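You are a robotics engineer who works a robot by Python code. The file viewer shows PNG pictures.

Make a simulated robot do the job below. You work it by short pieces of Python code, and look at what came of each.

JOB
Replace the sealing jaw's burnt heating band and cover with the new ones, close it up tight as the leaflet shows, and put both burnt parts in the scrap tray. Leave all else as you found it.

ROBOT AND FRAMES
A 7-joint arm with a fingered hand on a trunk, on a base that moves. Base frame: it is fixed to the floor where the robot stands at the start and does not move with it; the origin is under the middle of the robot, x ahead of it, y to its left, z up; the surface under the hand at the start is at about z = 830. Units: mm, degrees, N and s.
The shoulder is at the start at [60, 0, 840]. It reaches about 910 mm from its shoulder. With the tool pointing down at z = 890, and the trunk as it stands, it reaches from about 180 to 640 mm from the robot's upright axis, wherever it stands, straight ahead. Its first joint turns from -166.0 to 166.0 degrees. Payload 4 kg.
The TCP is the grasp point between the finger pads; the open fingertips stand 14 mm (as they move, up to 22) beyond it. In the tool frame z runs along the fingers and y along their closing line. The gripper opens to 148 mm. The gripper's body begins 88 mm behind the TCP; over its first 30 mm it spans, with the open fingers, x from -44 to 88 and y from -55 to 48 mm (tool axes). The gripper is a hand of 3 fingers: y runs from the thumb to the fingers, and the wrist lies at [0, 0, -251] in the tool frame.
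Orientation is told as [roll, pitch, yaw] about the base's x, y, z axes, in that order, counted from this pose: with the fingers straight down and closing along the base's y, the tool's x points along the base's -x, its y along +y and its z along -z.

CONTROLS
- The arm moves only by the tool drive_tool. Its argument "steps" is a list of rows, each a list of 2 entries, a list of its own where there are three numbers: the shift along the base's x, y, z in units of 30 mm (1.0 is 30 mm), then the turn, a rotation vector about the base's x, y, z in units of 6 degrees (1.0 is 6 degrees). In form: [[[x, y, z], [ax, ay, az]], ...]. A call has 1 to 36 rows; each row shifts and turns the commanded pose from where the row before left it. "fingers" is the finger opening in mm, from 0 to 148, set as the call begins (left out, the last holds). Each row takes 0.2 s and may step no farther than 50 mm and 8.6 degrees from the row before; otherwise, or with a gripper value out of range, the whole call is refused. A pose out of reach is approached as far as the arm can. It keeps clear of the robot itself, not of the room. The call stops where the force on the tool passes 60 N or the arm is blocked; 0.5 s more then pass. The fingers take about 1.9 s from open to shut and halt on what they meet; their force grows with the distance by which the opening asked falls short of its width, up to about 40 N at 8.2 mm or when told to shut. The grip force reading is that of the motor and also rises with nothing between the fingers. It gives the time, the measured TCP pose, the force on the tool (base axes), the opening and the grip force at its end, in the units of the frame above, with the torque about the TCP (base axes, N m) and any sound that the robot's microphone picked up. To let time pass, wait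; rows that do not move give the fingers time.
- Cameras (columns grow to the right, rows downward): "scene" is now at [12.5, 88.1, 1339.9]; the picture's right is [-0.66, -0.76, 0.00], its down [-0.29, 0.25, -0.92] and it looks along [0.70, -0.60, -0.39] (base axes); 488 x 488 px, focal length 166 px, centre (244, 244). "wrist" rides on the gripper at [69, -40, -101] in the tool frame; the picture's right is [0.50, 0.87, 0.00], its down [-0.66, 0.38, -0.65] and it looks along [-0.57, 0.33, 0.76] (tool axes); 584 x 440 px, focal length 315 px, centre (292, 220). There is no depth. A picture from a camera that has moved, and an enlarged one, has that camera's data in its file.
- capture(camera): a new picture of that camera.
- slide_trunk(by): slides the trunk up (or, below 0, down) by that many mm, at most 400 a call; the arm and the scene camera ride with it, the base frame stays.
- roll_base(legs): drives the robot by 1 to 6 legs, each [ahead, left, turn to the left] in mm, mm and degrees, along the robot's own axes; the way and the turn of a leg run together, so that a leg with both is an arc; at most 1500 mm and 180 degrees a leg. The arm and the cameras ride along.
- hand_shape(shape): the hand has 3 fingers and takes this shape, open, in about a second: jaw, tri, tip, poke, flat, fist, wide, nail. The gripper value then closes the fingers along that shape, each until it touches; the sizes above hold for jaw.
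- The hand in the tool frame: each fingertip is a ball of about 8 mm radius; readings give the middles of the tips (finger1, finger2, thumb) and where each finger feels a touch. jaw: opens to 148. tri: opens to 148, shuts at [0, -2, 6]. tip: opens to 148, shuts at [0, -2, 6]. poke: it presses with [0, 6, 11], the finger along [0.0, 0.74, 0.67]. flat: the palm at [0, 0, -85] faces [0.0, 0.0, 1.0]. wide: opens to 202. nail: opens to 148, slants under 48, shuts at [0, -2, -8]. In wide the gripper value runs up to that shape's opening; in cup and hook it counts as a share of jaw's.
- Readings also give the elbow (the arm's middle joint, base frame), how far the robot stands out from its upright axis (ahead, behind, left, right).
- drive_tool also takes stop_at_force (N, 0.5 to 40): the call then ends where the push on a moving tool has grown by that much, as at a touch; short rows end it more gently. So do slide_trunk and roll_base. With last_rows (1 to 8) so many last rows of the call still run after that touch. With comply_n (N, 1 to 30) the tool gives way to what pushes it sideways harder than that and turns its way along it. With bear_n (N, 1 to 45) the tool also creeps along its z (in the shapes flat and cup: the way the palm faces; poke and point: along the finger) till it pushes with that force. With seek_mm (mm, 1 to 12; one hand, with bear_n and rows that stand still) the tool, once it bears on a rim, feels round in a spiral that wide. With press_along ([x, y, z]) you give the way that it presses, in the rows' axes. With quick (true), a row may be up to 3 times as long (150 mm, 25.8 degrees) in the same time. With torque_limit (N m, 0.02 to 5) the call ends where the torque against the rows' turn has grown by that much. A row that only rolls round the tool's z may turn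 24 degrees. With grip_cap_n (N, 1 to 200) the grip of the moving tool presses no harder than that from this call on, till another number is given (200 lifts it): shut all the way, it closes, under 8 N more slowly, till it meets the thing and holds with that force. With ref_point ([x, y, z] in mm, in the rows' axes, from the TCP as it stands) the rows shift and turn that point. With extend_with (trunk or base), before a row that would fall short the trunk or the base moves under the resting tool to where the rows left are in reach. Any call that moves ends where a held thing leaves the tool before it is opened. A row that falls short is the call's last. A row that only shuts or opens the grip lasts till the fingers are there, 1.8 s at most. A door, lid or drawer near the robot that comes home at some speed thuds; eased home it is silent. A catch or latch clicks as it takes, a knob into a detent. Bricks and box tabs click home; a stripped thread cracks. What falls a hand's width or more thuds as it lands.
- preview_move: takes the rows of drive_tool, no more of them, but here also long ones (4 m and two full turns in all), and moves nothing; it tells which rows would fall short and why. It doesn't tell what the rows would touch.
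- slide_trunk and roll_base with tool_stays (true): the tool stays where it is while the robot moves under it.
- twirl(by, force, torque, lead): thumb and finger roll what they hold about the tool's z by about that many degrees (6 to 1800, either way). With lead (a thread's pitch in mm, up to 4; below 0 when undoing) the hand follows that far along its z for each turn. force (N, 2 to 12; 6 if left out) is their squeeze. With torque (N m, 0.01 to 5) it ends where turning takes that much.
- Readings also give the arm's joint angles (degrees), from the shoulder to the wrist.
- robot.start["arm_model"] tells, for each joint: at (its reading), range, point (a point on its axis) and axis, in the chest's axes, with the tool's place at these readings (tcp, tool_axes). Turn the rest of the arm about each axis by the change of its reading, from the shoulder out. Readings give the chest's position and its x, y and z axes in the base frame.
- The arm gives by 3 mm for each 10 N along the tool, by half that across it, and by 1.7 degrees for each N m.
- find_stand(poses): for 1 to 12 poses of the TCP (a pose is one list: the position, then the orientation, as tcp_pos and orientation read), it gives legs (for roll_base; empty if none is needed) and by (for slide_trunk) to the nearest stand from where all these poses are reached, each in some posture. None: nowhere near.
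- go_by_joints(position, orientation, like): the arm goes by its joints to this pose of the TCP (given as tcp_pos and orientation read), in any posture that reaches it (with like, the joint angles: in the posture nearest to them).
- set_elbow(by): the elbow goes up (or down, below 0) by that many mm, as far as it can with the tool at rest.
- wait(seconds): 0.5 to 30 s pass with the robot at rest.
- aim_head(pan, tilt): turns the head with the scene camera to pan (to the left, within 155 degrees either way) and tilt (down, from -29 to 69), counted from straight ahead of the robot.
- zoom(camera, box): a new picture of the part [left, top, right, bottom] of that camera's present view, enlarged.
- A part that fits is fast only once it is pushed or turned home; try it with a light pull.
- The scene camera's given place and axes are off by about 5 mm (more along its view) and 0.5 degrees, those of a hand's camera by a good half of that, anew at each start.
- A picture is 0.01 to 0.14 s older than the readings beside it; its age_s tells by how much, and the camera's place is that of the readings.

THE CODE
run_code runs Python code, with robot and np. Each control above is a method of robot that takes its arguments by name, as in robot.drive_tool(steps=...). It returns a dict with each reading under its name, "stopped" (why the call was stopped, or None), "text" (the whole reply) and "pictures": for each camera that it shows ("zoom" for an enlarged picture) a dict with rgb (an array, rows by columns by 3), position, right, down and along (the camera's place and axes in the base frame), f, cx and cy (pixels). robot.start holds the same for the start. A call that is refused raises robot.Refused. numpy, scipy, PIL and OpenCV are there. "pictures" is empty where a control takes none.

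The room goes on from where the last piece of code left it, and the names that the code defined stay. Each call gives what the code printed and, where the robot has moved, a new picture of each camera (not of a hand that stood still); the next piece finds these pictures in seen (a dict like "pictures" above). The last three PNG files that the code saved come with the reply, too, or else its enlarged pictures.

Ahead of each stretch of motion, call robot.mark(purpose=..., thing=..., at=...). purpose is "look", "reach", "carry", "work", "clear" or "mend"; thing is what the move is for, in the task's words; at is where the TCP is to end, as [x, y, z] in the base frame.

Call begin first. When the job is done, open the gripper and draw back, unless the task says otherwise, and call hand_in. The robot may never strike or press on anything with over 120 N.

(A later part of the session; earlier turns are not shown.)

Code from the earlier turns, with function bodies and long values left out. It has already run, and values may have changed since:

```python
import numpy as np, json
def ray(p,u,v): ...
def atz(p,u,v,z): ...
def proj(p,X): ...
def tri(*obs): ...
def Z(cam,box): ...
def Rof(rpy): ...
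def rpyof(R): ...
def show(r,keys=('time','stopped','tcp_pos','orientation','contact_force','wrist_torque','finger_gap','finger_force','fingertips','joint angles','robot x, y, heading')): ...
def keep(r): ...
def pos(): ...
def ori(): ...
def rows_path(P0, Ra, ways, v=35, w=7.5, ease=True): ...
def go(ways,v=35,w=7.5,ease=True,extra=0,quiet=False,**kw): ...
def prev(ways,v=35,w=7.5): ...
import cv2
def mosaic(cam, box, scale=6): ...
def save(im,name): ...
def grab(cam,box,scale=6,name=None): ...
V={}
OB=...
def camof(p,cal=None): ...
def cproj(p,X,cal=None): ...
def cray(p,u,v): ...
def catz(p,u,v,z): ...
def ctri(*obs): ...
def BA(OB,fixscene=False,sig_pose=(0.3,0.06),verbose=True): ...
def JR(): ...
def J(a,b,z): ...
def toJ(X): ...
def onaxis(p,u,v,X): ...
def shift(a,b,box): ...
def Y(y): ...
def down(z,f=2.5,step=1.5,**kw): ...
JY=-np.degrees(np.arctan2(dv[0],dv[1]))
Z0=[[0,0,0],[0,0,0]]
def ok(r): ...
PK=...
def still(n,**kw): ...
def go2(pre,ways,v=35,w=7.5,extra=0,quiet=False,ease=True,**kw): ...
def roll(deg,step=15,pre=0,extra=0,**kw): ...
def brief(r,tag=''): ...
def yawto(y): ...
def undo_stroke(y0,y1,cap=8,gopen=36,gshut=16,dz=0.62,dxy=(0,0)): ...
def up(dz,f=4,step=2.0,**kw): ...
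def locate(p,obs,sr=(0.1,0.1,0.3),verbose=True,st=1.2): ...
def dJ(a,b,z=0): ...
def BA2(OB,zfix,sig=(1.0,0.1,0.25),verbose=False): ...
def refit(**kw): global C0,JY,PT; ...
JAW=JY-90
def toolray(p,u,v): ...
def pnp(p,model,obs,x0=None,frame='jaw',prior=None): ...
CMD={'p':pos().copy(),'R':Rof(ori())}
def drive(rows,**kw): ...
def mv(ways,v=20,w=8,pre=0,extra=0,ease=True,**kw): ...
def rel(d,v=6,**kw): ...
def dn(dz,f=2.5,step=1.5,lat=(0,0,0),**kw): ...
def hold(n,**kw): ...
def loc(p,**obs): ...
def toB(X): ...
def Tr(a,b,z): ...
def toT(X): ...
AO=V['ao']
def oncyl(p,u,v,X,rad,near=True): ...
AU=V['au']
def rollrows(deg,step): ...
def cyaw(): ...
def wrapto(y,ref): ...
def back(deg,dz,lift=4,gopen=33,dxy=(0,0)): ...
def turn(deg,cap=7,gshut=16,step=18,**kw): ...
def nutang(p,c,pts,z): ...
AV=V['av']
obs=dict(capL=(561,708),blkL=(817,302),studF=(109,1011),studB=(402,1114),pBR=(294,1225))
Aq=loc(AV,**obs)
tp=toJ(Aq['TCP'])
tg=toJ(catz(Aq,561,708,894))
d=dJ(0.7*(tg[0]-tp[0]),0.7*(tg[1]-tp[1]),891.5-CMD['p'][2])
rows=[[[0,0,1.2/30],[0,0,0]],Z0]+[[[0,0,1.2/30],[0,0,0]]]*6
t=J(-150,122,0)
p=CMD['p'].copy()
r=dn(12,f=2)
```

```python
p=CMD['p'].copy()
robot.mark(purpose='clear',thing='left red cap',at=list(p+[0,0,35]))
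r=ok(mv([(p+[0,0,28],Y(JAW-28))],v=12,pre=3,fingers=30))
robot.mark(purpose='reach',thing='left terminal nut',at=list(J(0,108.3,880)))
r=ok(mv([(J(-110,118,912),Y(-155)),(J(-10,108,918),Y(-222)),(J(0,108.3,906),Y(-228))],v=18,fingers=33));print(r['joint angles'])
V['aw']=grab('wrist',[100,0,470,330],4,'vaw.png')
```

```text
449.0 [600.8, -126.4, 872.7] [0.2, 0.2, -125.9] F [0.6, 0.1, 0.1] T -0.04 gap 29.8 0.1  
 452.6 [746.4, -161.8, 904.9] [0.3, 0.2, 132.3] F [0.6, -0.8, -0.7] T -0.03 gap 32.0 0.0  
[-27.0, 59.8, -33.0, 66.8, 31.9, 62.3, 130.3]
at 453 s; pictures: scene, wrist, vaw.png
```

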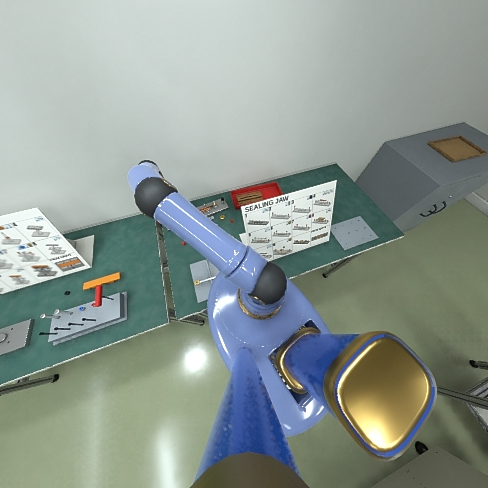

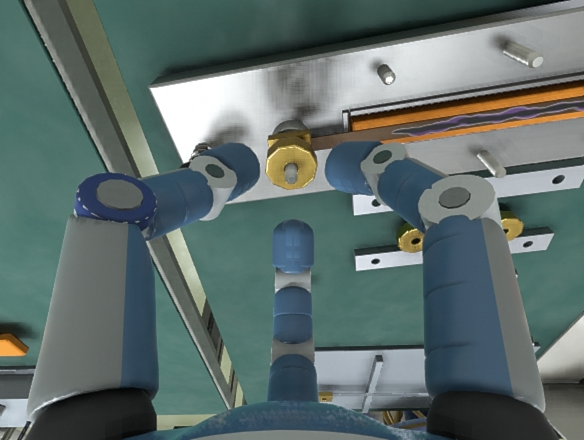

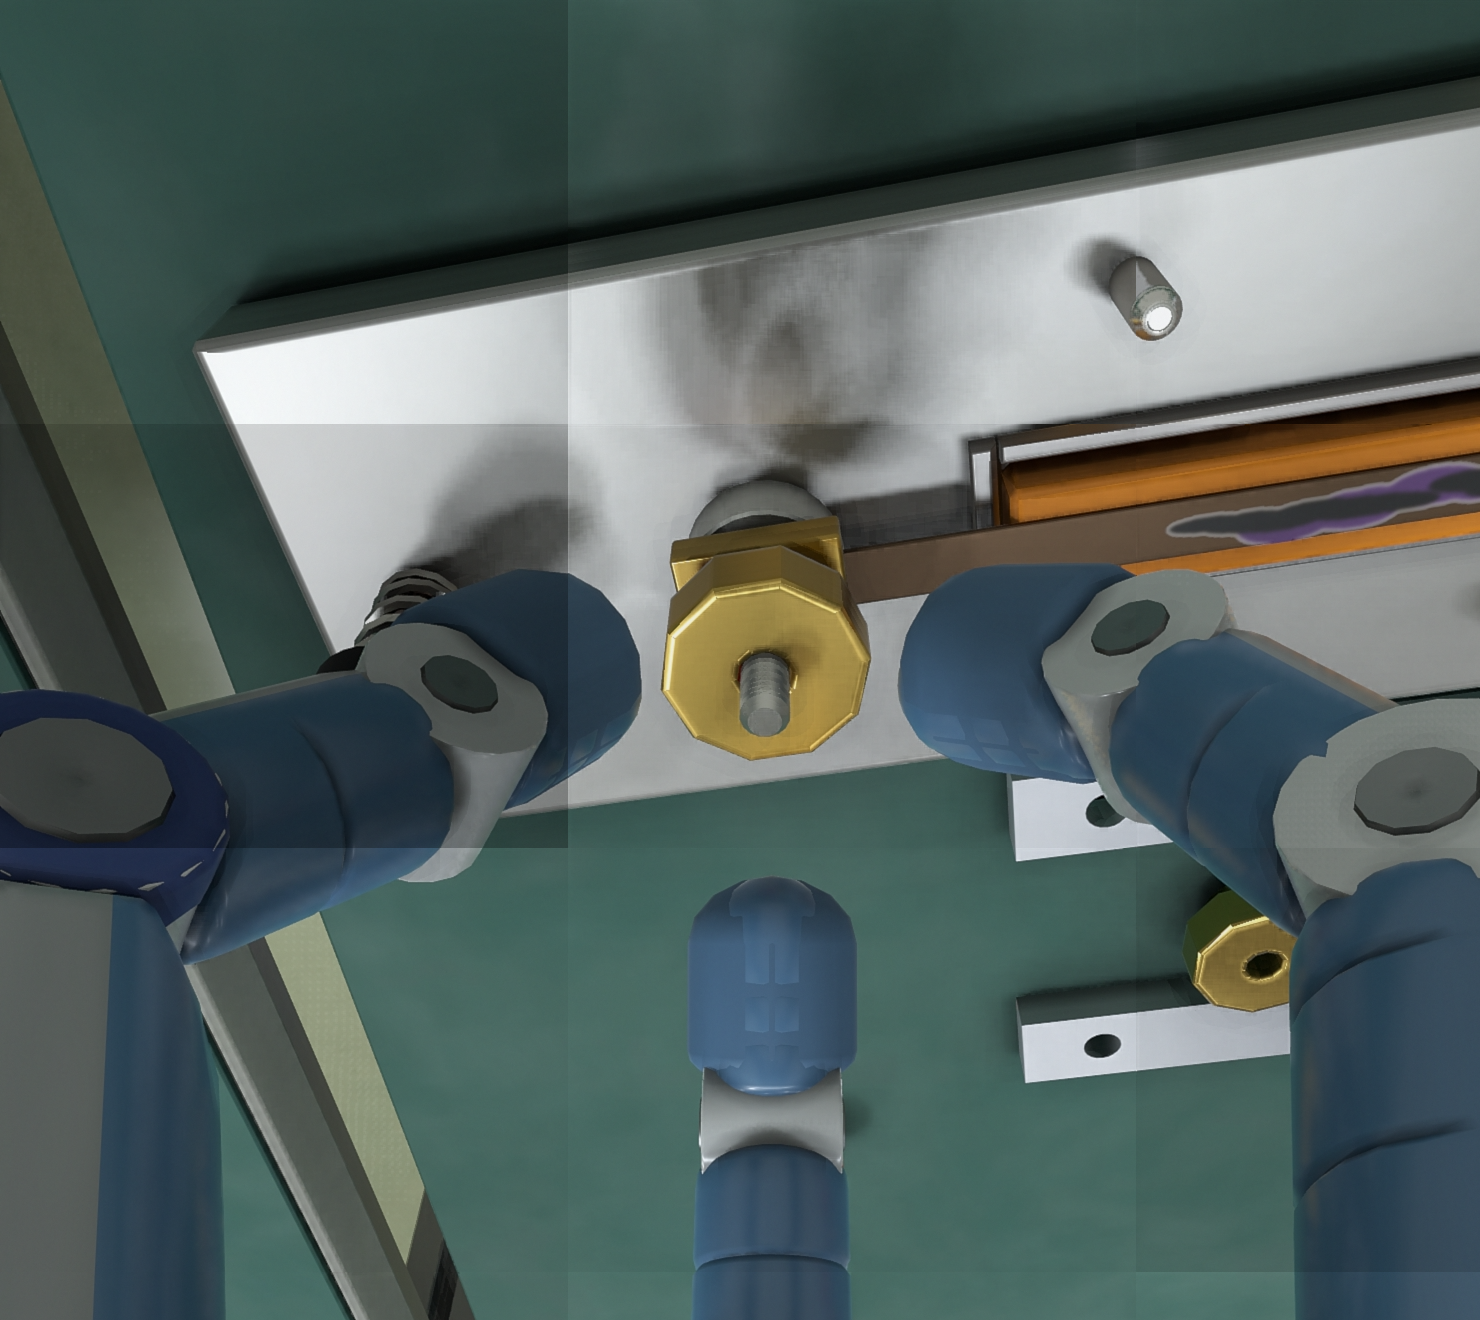

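```python
AW=V['aw']
Aq=loc(AW,pBL=(1159,317),studL=(766,722))
print('nut top',toJ(catz(Aq,766,673,876.5)))
tp=toJ(Aq['TCP']);d=dJ(0.7*(0-tp[0]),0.7*(108.3-tp[1]),879.3-CMD['p'][2]);print(d)
r=ok(rel(d,v=7,stop_at_force=4))
robot.mark(purpose='work',thing='left terminal nut',at=list(CMD['p']))
r=ok(hold(4,fingers=16,grip_cap_n=10))
V['m']=grab('wrist',[240,150,350,250],4)
r=ok(drive(rollrows(50,10)+rollrows(178,16),stop_at_force=12));brief(r)
V['n']=grab('wrist',[240,150,350,250],4)
save(np.hstack([V['m']['rgb'],V['n']['rgb']]),'cmp.png')
```

```text
shift [-0.51, 0.47, 0.29, -0.02, 0.01, -0.26] res [0.5, 0.6, -0.6, -0.5] 
 true tcp (jaw) [ -0.7 107.  905.2] rpy [  0.3   0.2 132. ]
 true - cmd (jaw axes) [-0.7 -1.3 -0.8]
nut top [ -0.1 108.2 876.5]
[  0.6   0.8 -26.7]
 454.3 [746.4, -160.0, 878.9] [0.3, 0.2, 132.4] F [-0.8, -0.8, -0.6] T -0.03 gap 32.0 0.1  
time: 456.5
tcp_pos: [746.2, -160.2, 878.6]
orientation: [0.3, 0.2, 132.4]
contact_force: [0.0, 0.6, -2.1]
mean force: [-0.38, 0.16, 0.04]
wrist_torque: [0.06, -0.02, 0.0]
finger_gap: 22.7
finger_force: 10.2
fingertips: [[14.9, 8.7, 5.5], [-15.8, 7.9, 4.8], [-0.8, -18.5, 5.0]]
touch: [[9.8, 6.2, 5.6], [-10.3, 6.0, 5.4], [0.8, -12.8, 5.3]]
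joint angles: [-26.7, 62.1, -32.1, 66.9, 32.7, 59.7, 129.9]
joints allow a turn about the tool's z of: [50.0, -340.0]
robot x, y, heading: [101.3, -259.6, -0.2]
 460.8 [746.8, -160.1, 879.2] [0.0, 0.1, 0.6] F [-0.7, -1.1, 0.4] T -0.03 gap 23.5 9.9
at 461 s; pictures: scene, wrist, cmp.png
```

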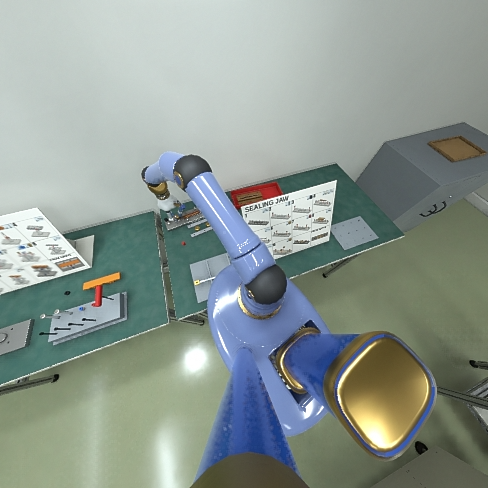

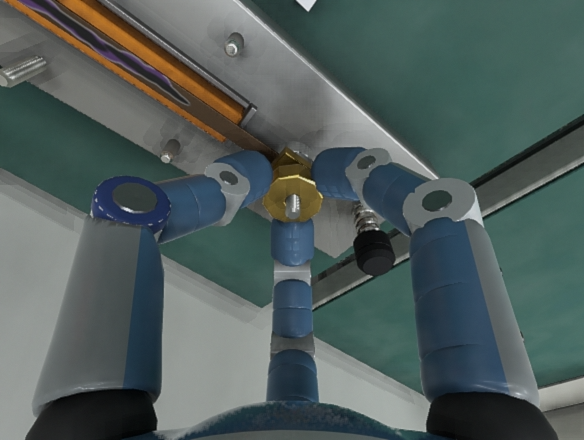

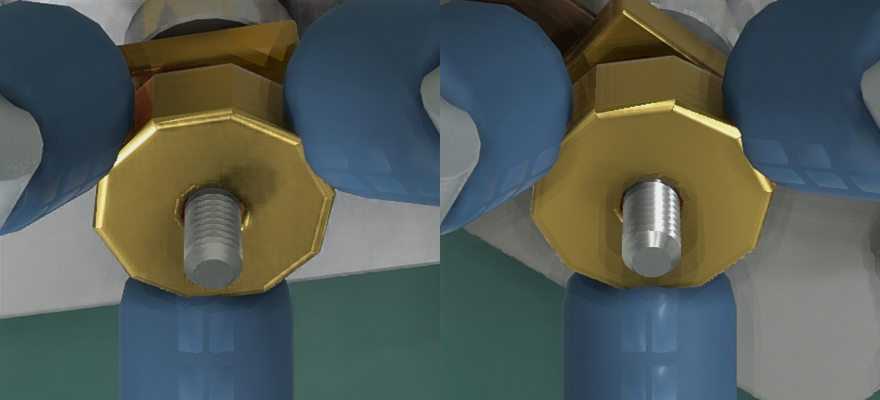

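```python
for i in range(6):
    back(-228,0.63 if i else 0.8);ok(turn(228,cap=7))
t=J(-88,116,0)
robot.mark(purpose='carry',thing='left terminal nut',at=[t[0],t[1],848])
r=drive([[[0,0,1.5/30],[0,0,0]]]*3+[[[0,0,3/30],[0,0,0]]]*9,stop_at_force=5);show(r)
V['n2']=grab('wrist',[220,110,370,250],4,'n2.png')
```

```text
back 464.8 [748.7, -160.3, 881.3] [0.3, -0.3, 131.9] F [0.1, 0.3, 0.1] T 0.0 gap 31.0 0.0  
turn 469.3 [748.4, -160.3, 881.1] [0.2, -0.1, 0.3] F [-0.4, -1.1, 0.6] T -0.01 gap 22.2 6.8  
back 473.5 [748.7, -160.0, 881.1] [0.3, 0.0, 132.2] F [0.2, 0.0, -0.8] T 0.0 gap 32.6 0.0  
turn 477.8 [748.4, -160.5, 881.5] [0.1, 0.1, 0.6] F [-1.5, -4.2, 0.3] T -0.04 gap 21.5 6.7  
back 482.1 [748.6, -160.3, 881.6] [0.1, -0.1, 132.3] F [-0.1, 0.0, -0.2] T 0.0 gap 33.2 0.0  
turn 486.5 [747.6, -160.2, 883.0] [0.1, 0.0, 0.6] F [-1.2, 0.3, 0.7] T 0.0 gap 23.6 6.8  
back 490.8 [746.3, -160.6, 882.7] [0.3, -0.1, 132.1] F [-0.1, 0.7, -0.2] T -0.01 gap 33.6 0.1  
turn 496.1 [746.5, -160.2, 882.3] [0.3, 0.1, 0.1] F [-0.2, -0.6, 1.9] T -0.02 gap 24.1 7.0  
back 500.2 [747.4, -159.6, 881.7] [0.2, -0.2, 132.3] F [-0.5, -0.1, 0.2] T 0.01 gap 33.2 0.0  
turn 504.6 [747.8, -160.7, 882.5] [0.1, -0.1, 0.7] F [1.7, -2.7, 0.3] T -0.03 gap 21.8 7.3  
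back 508.8 [747.4, -160.1, 883.1] [0.4, -0.3, 132.2] F [-0.4, -0.2, -0.3] T -0.01 gap 33.2 0.0  
turn 513.3 [747.2, -160.5, 883.3] [0.1, -0.2, 0.5] F [2.1, -2.2, 0.1] T -0.02 gap 20.7 7.5  
time: 516.2
tcp_pos: [747.5, -162.0, 914.0]
orientation: [0.0, 0.0, 0.2]
contact_force: [0.5, 0.2, -1.2]
wrist_torque: [-0.05, 0.0, 0.0]
finger_gap: 21.3
finger_force: 7.2
fingertips: [[16.4, 9.4, 6.2], [-14.9, 9.5, 5.6], [0.1, -16.9, 5.3]]
touch: [[11.4, 7.4, 6.2], [-10.3, 7.5, 6.8], [1.8, -10.5, 5.0]]
joint angles: [-0.3, 55.7, 17.6, 67.0, -16.7, 59.6, -71.2]
joints allow a turn about the tool's z of: [280.0, -120.0]
robot x, y, heading: [101.3, -259.6, -0.2]
at 516 s; pictures: scene, wrist, n2.png
```

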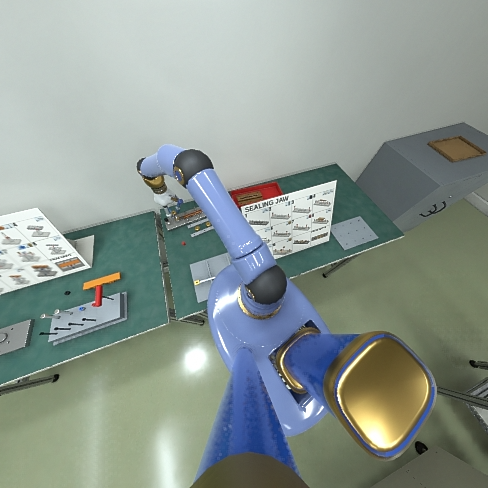

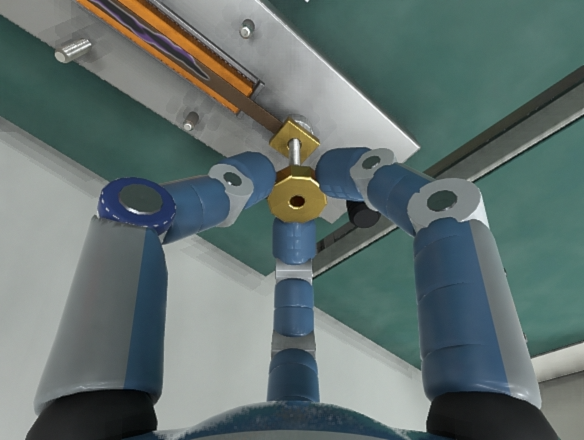

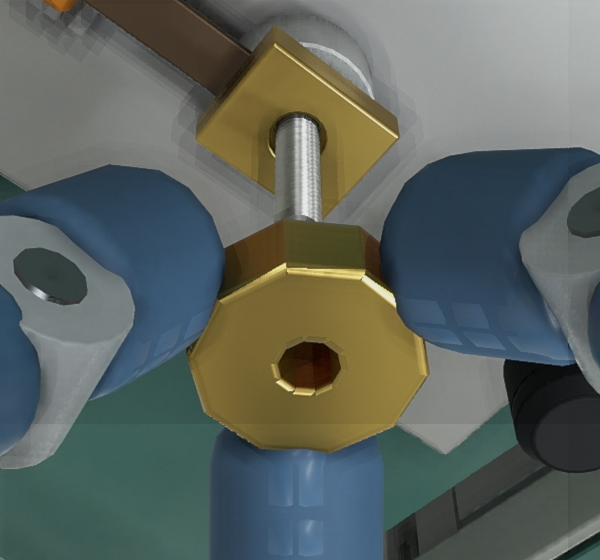

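```python
r=ok(mv([(J(-45,112,917),Y(-35)),(J(-85,116,890),Y(-80)),(J(-88,118,854),Y(JAW))],v=16))
r=dn(12,f=2.2)
PK['nutL']=pos().copy()
p=CMD['p'].copy()
robot.mark(purpose='clear',thing='left terminal nut',at=list(p+[0,0,35]))
r=ok(mv([(p+[0,0,28],Y(JAW))],v=12,pre=2,fingers=36))
robot.mark(purpose='reach',thing='burnt band',at=list(J(4,10,850)))
r=ok(mv([(J(-70,90,905),Y(JAW)),(J(-10,20,920),Y(JAW))],v=22))
V['ax']=grab('wrist',[130,0,470,330],4,'vax.png')
```

```text
519.5 [660.7, -140.1, 853.1] [0.1, -0.1, -97.9] F [0.1, 0.1, -0.3] T 0.03 gap 20.6 4.4  
time: 521.3
tcp_pos: [662.2, -138.5, 846.9]
orientation: [0.1, -0.1, -97.8]
contact_force: [-0.4, 0.4, 0.4]
wrist_torque: [0.02, 0.0, -0.01]
finger_gap: 21.2
finger_force: 6.0
fingertips: [[15.8, 9.4, 5.3], [-14.9, 9.5, 5.6], [0.5, -17.8, 6.2]]
touch: [[10.6, 6.9, 4.8], [-9.7, 6.9, 6.6], [1.8, -11.9, 6.4]]
joint angles: [-17.4, 49.6, -4.8, 91.9, 5.6, 38.6, 17.9]
joints allow a turn about the tool's z of: [190.0, -230.0]
robot x, y, heading: [101.3, -259.6, -0.2]
stopped in row 7: the force on the tool changed by as much as was asked; the commanded pose now lies on the row's line, as far along as the tool got
 523.8 [660.5, -137.4, 875.1] [0.2, -0.1, -97.8] F [0.7, 1.0, -0.1] T -0.03 gap 34.1 0.1  
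 526.0 [724.9, -247.9, 919.5] [0.1, -0.1, -97.8] F [-0.6, -0.5, 0.5] T -0.05 gap 34.1 0.1
at 526 s; pictures: scene, wrist, vax.png
```

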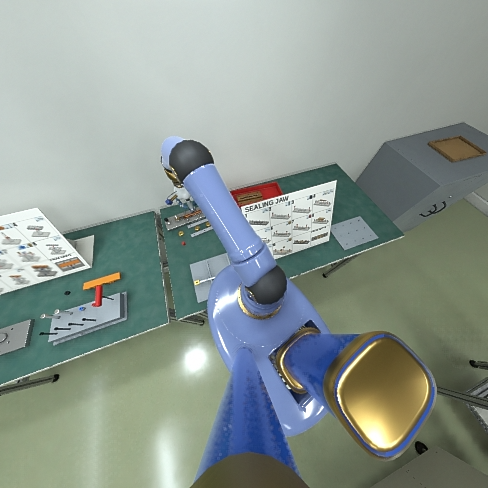

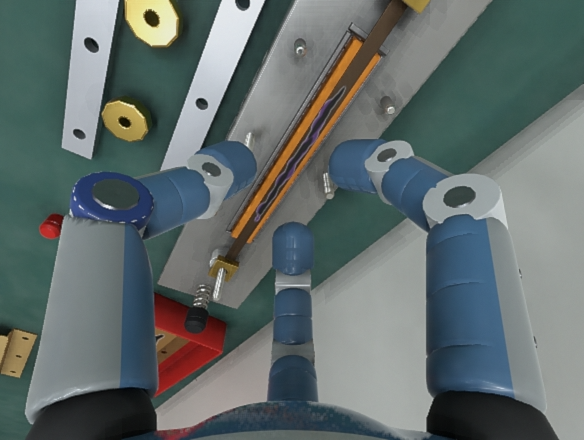

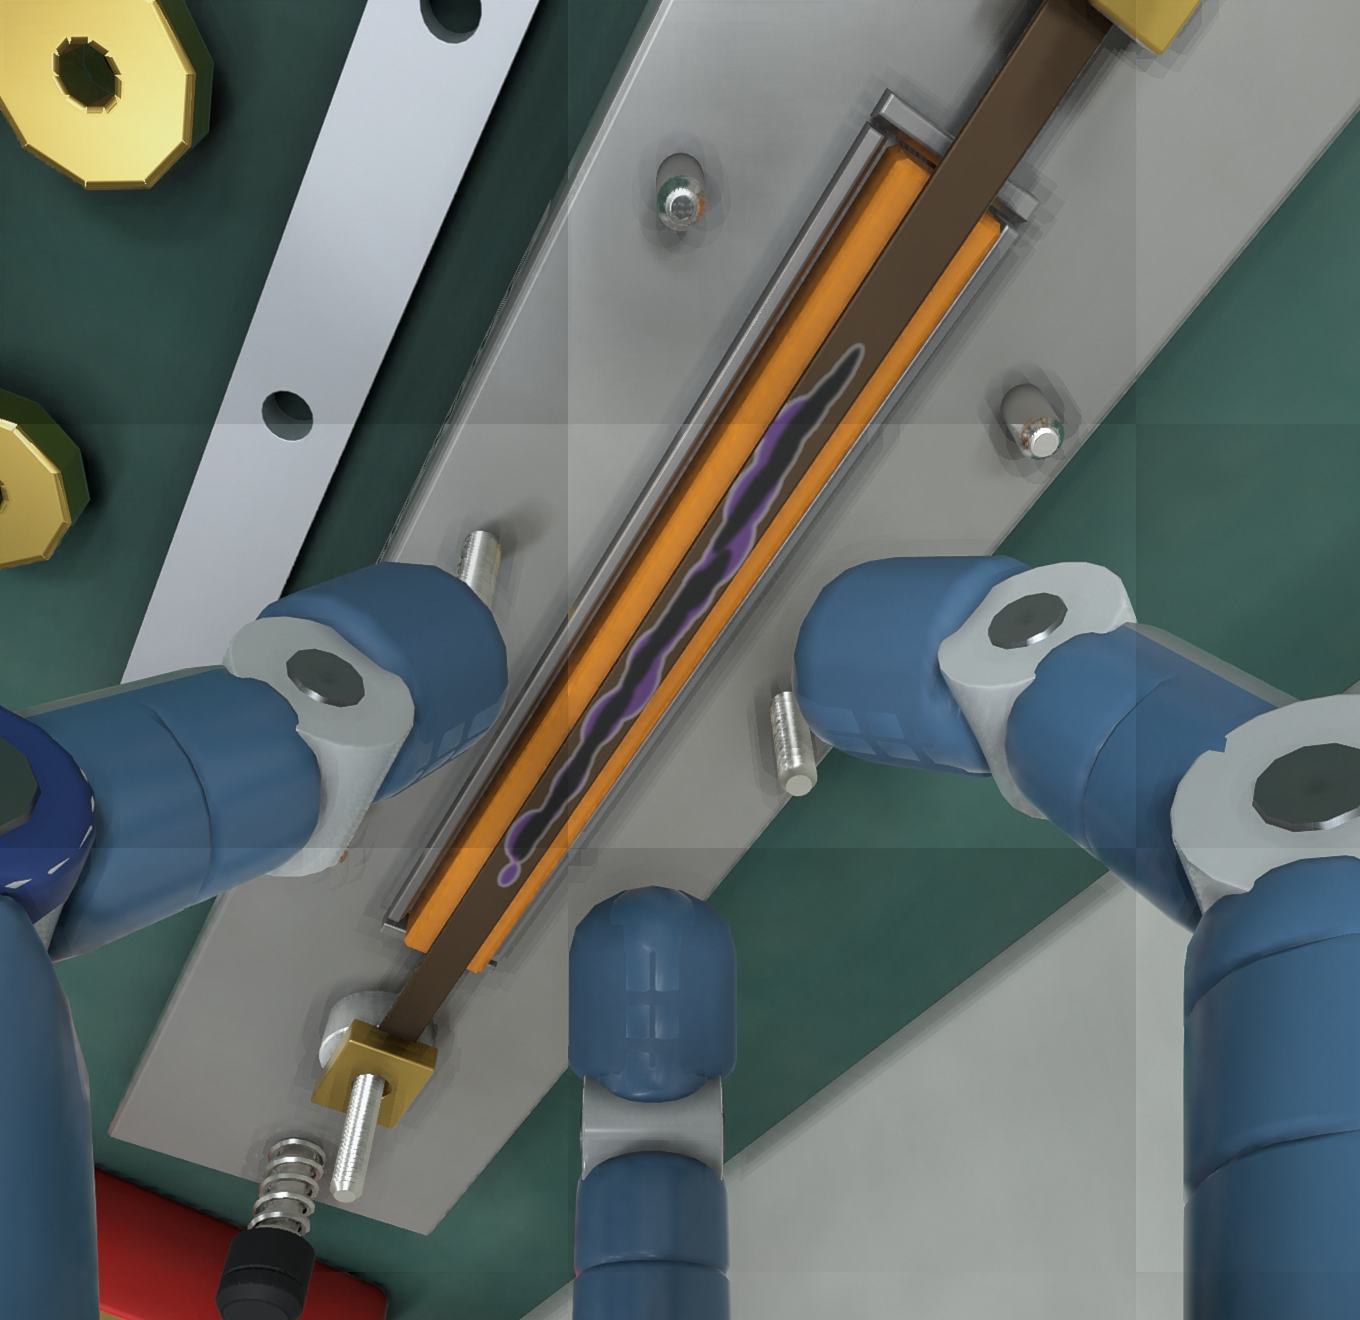

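```python
AX=V['ax']
obs=dict(pFL=(682,206),pBL=(1044,443),studB=(798,785),jawFRt=(110,1135))
for k,uv in obs.items(): OB[k].append((AX,)+uv)
OB['studR']=[(AU,683,717),(AX,344,1196)];OB['studL']=[(AW,766,722)];OB['pBL'].append((AW,1159,317))
OB['spot']=[(AO,1043,137),(AU,303,259),(AX,508,875),(AV,190,1155)]
OB['btip']=[(AV,400,822),(AW,1170,529),(AX,861,347)]
OB['lugRa']=[(AO,689,566),(AU,582,603),(AX,353,1037)]   # top corner, front inner
OB['lugRb']=[(AO,829,641),(AU,671,511),(AX,437,1062)]   # top corner, rear inner
OB['lugRbb']=[(AO,829,623),(AU,671,492),(AX,435,1045)]
OB['lugRc']=[(AU,789,613),(AX,391,1127)]
OB['railBR']=[(AO,932,468),(AU,581,352)]
refit()
Xq=loc(AX,studR=(344,1196),**obs)
z=Z('wrist',[200,235,280,295]);z['cam']='wrist';zz=Z('wrist',[340,0,420,60]);zz['cam']='wrist'
save(np.hstack([cv2.resize(z['rgb'],None,fx=1.5,fy=1.5,interpolation=cv2.INTER_CUBIC),cv2.resize(zz['rgb'],None,fx=1.5,fy=1.5,interpolation=cv2.INTER_CUBIC)]),'cmp.png')
```

```text
wrist [0.5, 0.04, -3.44, -0.25, -0.27, -0.06] sd [0.39, 0.42, 0.54, 0.08, 0.11, 0.12]
scene [1.03, -0.59, -1.27, -0.05, -0.24, -0.17]
pose dev rms [0.57, 0.48, 0.51, 0.03, 0.03, 0.1]
[ 731.2 -267.5  859.3] -8.250304844189154
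nutF [-27.9  -0.1 870.9]; nutB [ 28.2  -0.1 871.6]; pFL [-28.   58.1 859.5]; pBL [ 28.   58.1 859.5]; pFR [-28.1 -58.1 859.1]; pBR [ 28.1 -58.1 859.1]; capR [  -0.3 -107.4  894.3]; capL [  0.1 108.6 893.8]; sBL [ 36.9  73.9 855.6]; sBR [ 36.8 -73.8 855.8]; jawFL [-35.5 174.4 829.3]; jawFLt [-36.2 174.5 843.8]; blkL [  0.3 158.3 886.8]; blkR [  -0.3 -158.3  886. ]; covBL [ 14.2  73.9 858. ]; covFR [-14.4 -73.9 857.6]; sBLi [ 19.   73.8 855.5]; sFRo [-37.  -74.1 855.1]; sFRi [-19.2 -74.1 855.1]; flFR [-37.4 -74.  847.5]; jawFRt [ -38.9 -173.9  845.7]; sFLi [-19.2  73.9 855.5]; covFL [-14.7  74.  857.8]; sFLo [-37.6  75.  854.6]; studF [-27.9  -0.1 867.8]; studB [ 28.3  -0.2 867.8]; studR [   0.2 -107.8  887.8]; studL [ -0.  108.4 887.2]; spot [  0.7 -47.9 856.7]; btip [  0.5  55.2 857.2]; lugRa [ -8.7 -97.5 861.2]; lugRb [  8.8 -97.5 860.3]; lugRbb [  8.9 -97.3 856. ]; lugRc [   9.  -118.5  861.7]; railBR [ 11.7 -79.4 847.3]; shift [0.12, 0.32, -0.1, 0.01, 0.0, 0.13] res [0.5, -0.4, -0.2, -0.1, -0.2, -0.4, 0.5, 0.9, -0.3, -0.1] 
 true tcp (jaw) [ -9.   18.8 919.4] rpy [  0.1  -0.1 -97.7]
 true - cmd (jaw axes) [ 1.1 -1.4 -0.6]
at 526 s; pictures: cmp.png
```

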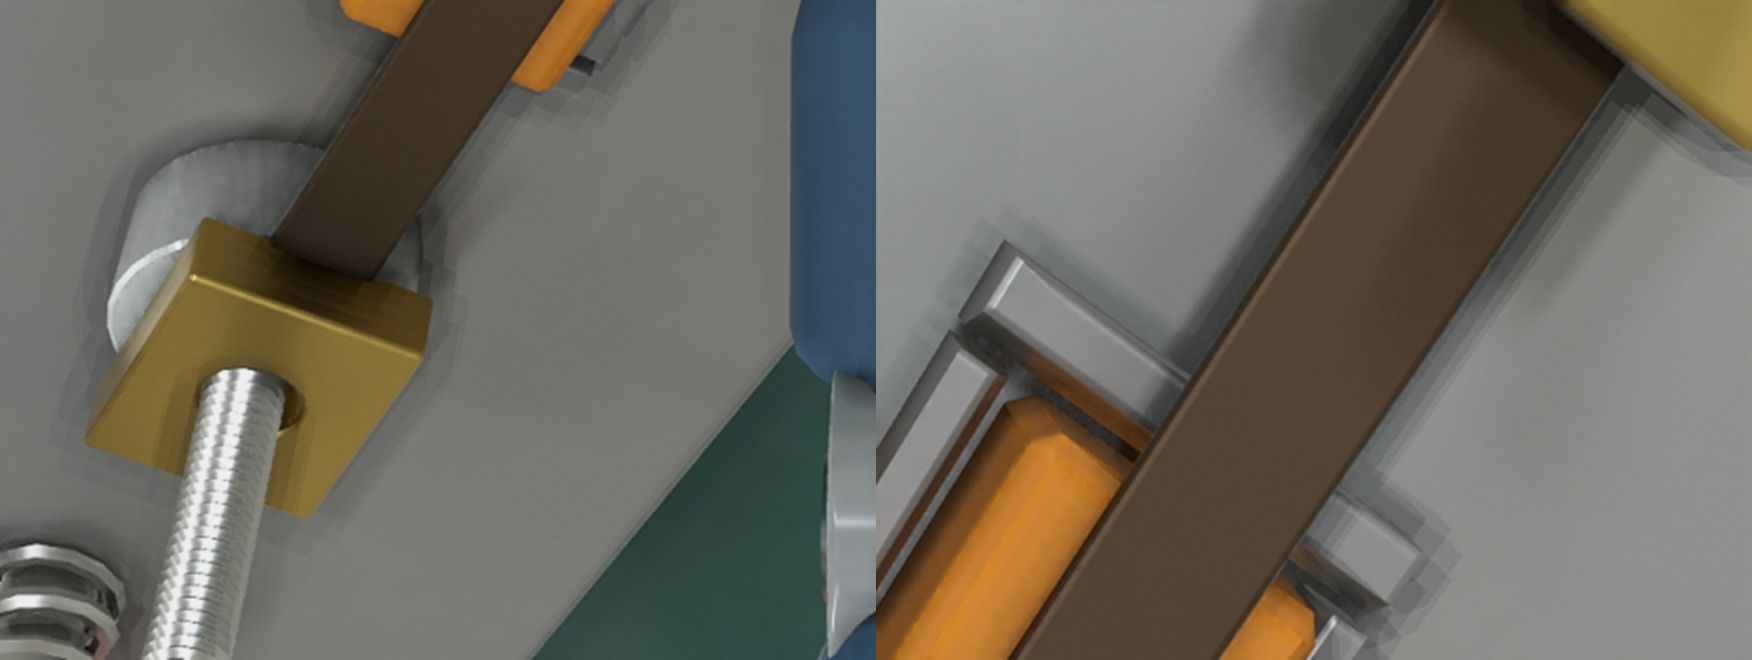

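```python
JAW=JY-90
r=keep(robot.hand_shape(shape='nail'));brief(r)
r=ok(mv([(J(3.6,13,905),Y(JAW-0.4)),(J(3.6,13,865),Y(JAW-0.4))],v=6,fingers=13,extra=2));print(r['fingertips'])
V['ay']=grab('wrist',[170,40,430,340],5,'vay.png')
```

```text
526.9 [724.7, -247.8, 919.5] [0.1, -0.1, -97.8] F [-0.1, -1.1, 0.5] T -0.03 gap 142.4 0.0  
 530.1 [735.0, -255.0, 864.5] [0.1, -0.1, -98.4] F [0.1, 0.5, -0.1] T 0.01 gap 13.7 0.0  
[[12.1, 7.7, -7.9], [-13.6, 6.8, -9.2], [0.1, -14.5, -8.1]]
at 530 s; pictures: scene, wrist, vay.png
```

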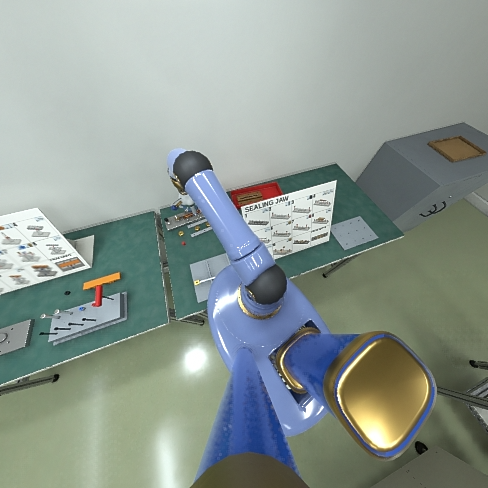

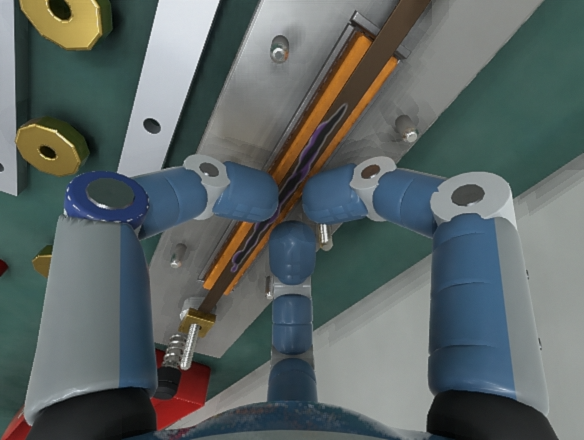

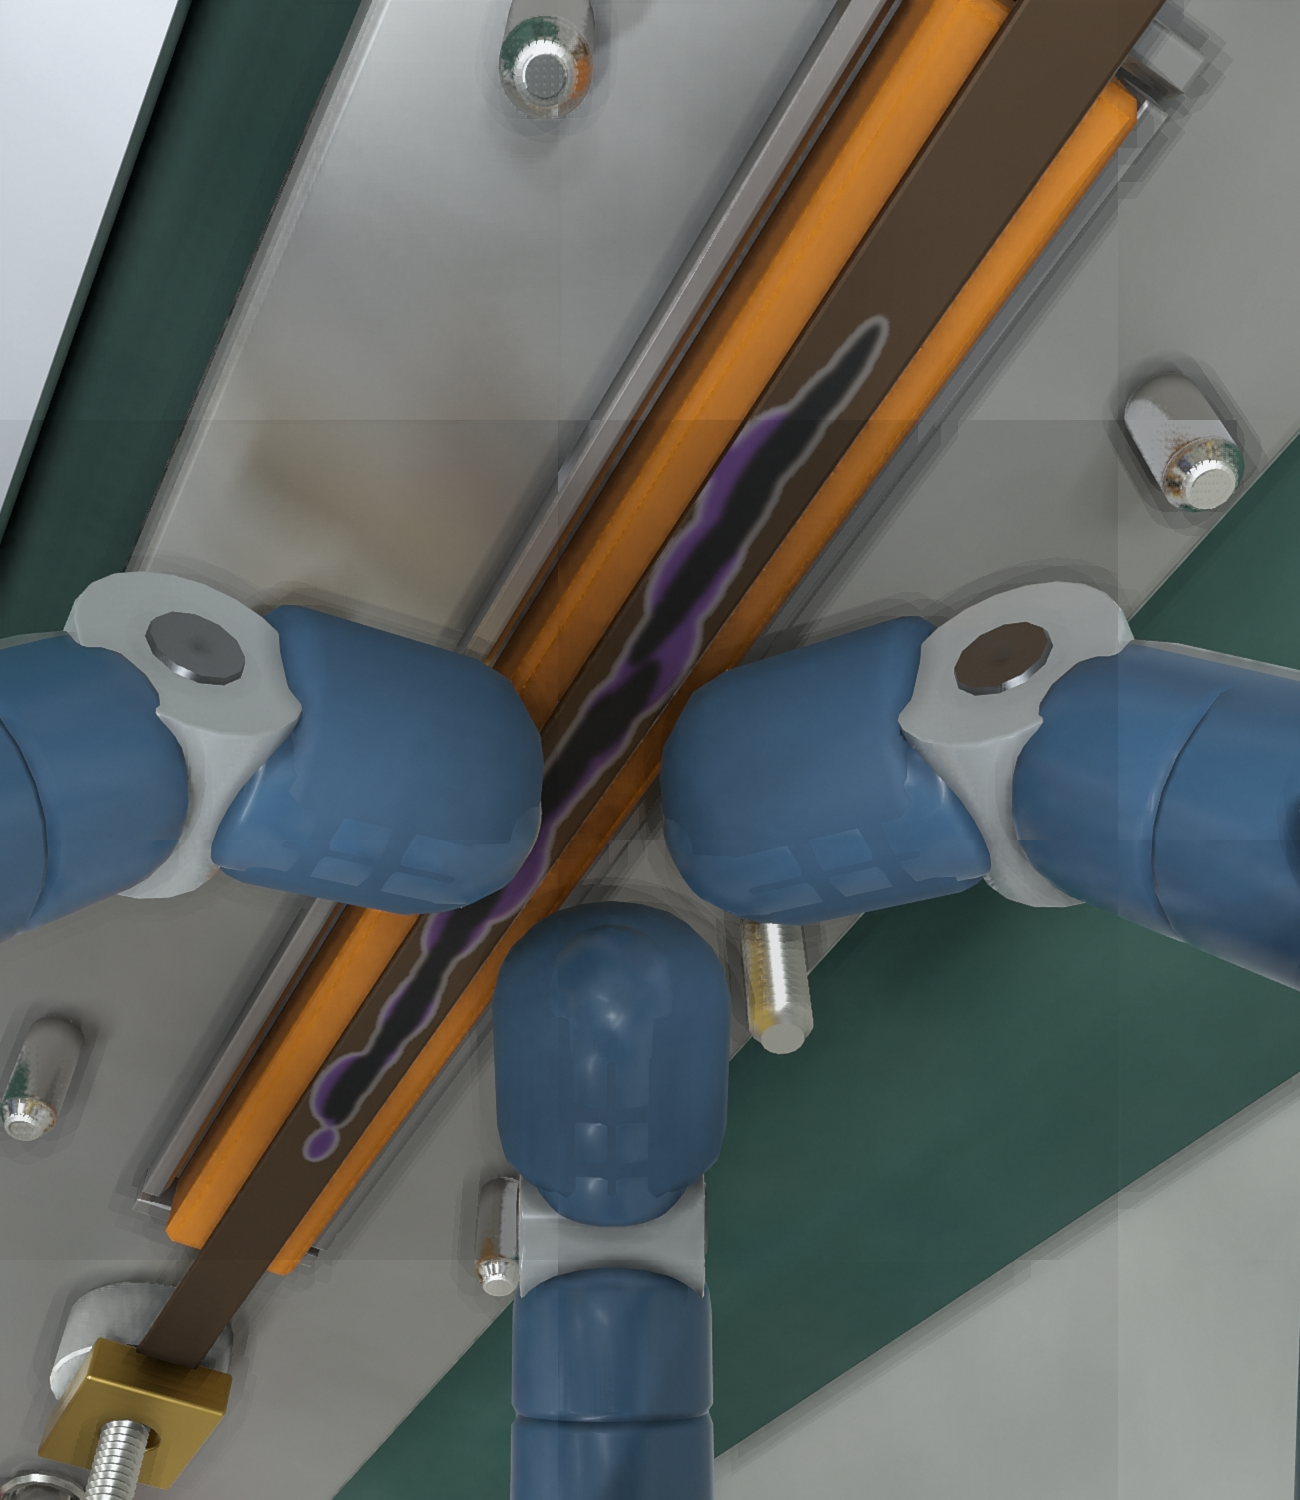

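```python
AY=V['ay']
obs=dict(pFL=(545,77),pBL=(1210,488),studB=(783,1038),pFR=(24,1127),pBR=(497,1286))
for k,uv in obs.items(): OB[k].append((AY,)+uv)
Yq=loc(AY,**obs)
def nails(q,tips):
    out=[]
    for t,e_ in zip(tips,[(.866,.5),(-.866,.5),(0,-1)]):
        e_=np.r_[e_,0];n_=np.array([e_[1],-e_[0],0]);c_=np.array(t)-3.2*e_+[0,0,8]
        out.append([toJ(q['TCP']+q['R']@(c_+s*4*n_)) for s in(-1,1)])
    return out
for o in nails(Yq,AY['tips']): print(o)
print('band edges',[toJ(catz(Yq,u,v,857))[:2] for u,v in [(1020,0),(1165,0),(140,1350),(195,1368),(545,735),(690,660)]])
print('spot',toJ(ctri((Yq,320,1143),(AU,303,259),(AO,1043,137))[0]))
print('pad edges',[toJ(catz(Yq,u,v,855.8))[:2] for u,v in [(1135,122),(742,650),(290,1270),(965,0),(530,690)]])
```

```text
shift [-0.27, 0.73, 0.47, 0.09, -0.04, 0.04] res [-0.2, -0.2, -0.3, -0.2, 0.2, 3.1, -1.2, -1.4, 2.1, -1.8] 
 true tcp (jaw) [  1.6  13.6 865. ] rpy [  0.1  -0.  -98.4]
 true - cmd (jaw axes) [-2.   0.6 -0. ]
[array([ 11.2,  20.9, 864.9]), array([  4.3,  24.9, 864.9])]
[array([  3.3,   0.7, 866.2]), array([ 10.3,   4.7, 866.2])]
[array([ -9.7,  17.7, 865. ]), array([ -9.7,   9.7, 865. ])]
band edges [array([-4.2, 76.1]), array([ 3.7, 80.6]), array([ -3.2, -95.7]), array([  4.2, -96.1]), array([-3.5, 12.1]), array([ 3.3, 24.7])]
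spot [  1.1 -47.9 856.2]
pad edges [array([ 7.4, 74.2]), array([ 7. , 27.1]), array([  7.2, -72.3]), array([-6.8, 74.3]), array([-6.4, 14.8])]
at 530 s; pictures: none, as the robot has not moved
```

```python
r=ok(rel(dJ(2.6,-0.8,-5),v=3,extra=1))
V['az']=grab('wrist',[170,40,430,340],5,'vaz.png');print(r['fingertips'])
```

```text
530.8 [738.4, -256.1, 858.8] [0.1, -0.1, -98.4] F [-0.1, -0.2, 0.1] T 0.02 gap 13.3 0.1  
[[12.9, 7.3, -8.5], [-13.6, 7.2, -7.6], [0.1, -14.5, -8.1]]
at 531 s; pictures: scene, wrist, vaz.png
```

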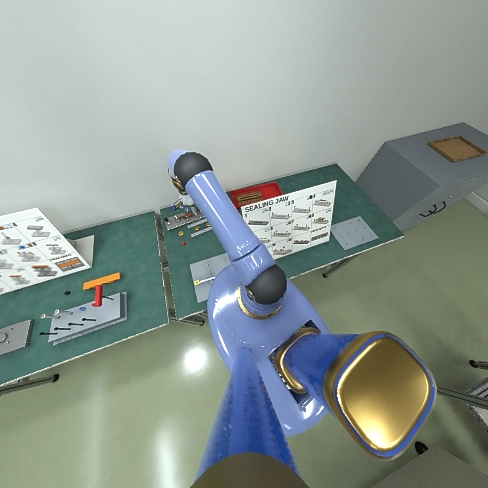

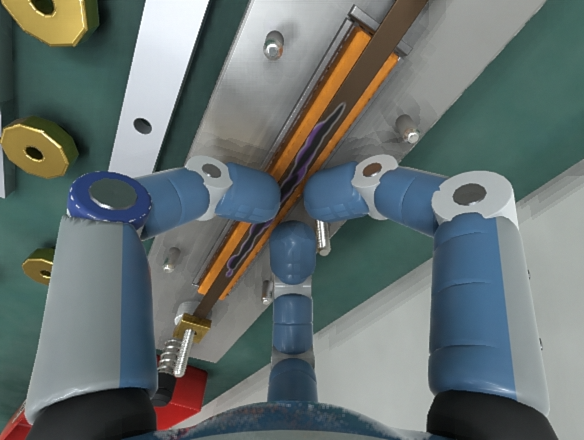

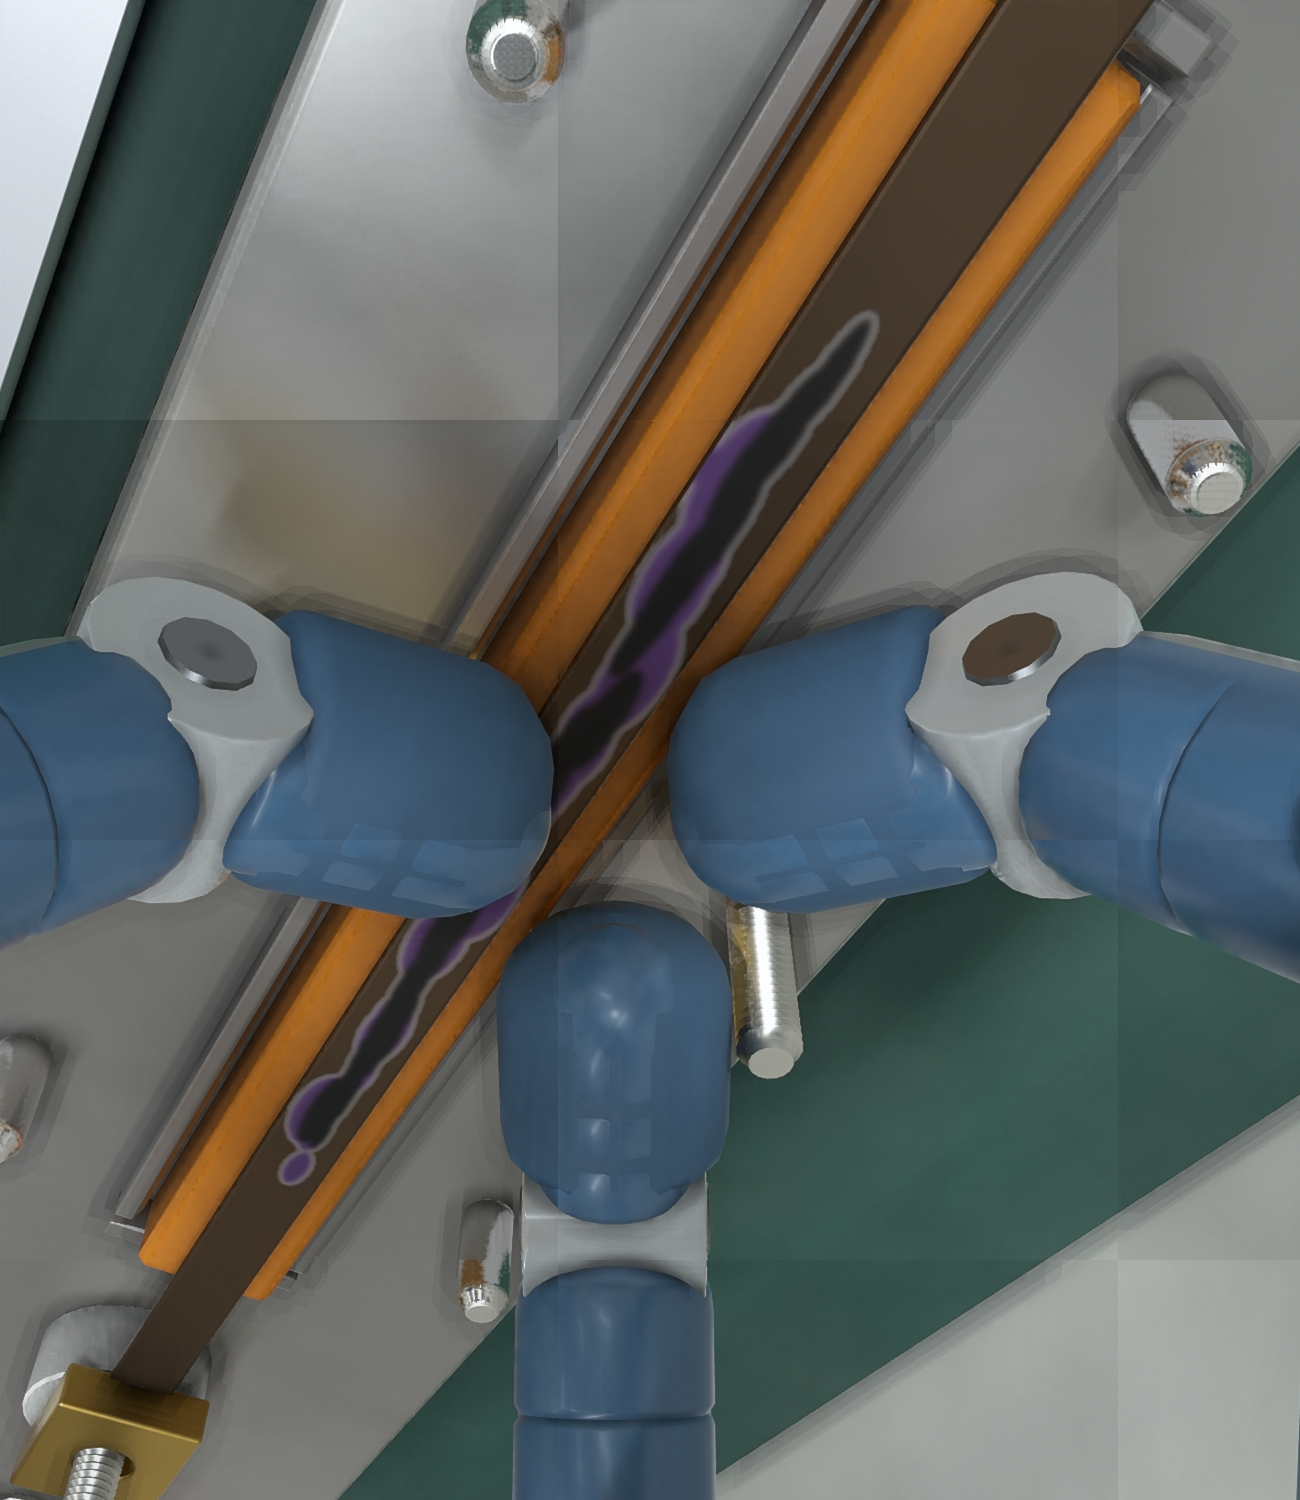

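```python
AZ=V['az']
Zq=loc(AZ,pFL=(513,57),pBL=(1219,493),studB=(770,1062),pBR=(480,1311))
for o in nails(Zq,AZ['tips']): print(o)
tp=toJ(Zq['TCP']);da=np.clip(4.7-tp[0],-1,1)*0.7;print(da)
r=dn(6,f=2.0,step=0.8,lat=dJ(da,0,0))
V['ba']=grab('wrist',[170,40,430,340],5,'vba.png')
```

```text
shift [-0.23, -0.9, 0.81, -0.08, 0.0, 0.19] res [1.3, -0.8, -2.7, -1.4, 1.0, 3.6, 0.5, -0.7] 
 true tcp (jaw) [  5.4  11.4 859.6] rpy [  0.1  -0.2 -98.2]
 true - cmd (jaw axes) [-0.8 -0.8 -0.4]
[array([ 14.6,  19.5, 860.1]), array([  7.6,  23.5, 860.1])]
[array([  7.6,  -1.5, 859.3]), array([ 14.5,   2.5, 859.3])]
[array([ -5.9,  15.5, 859.7]), array([ -5.9,   7.5, 859.7])]
-0.5006081012741646
time: 532.8
tcp_pos: [738.2, -256.9, 855.3]
orientation: [0.1, -0.1, -98.4]
contact_force: [0.1, 0.0, 0.5]
wrist_torque: [0.03, -0.01, -0.02]
finger_gap: 13.3
finger_force: 0.0
fingertips: [[12.9, 7.3, -8.5], [-13.6, 7.2, -7.6], [0.1, -14.5, -8.1]]
touch: [-, [-10.7, 0.5, -0.9], -]
joint angles: [-3.4, 57.4, -4.9, 73.2, 5.3, 49.6, 5.8]
joints allow a turn about the tool's z of: [190.0, -210.0]
robot x, y, heading: [101.3, -259.6, -0.2]
stopped in row 7: the force on the tool changed by as much as was asked; the commanded pose now lies on the row's line, as far along as the tool got
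at 533 s; pictures: scene, wrist, vba.png
```

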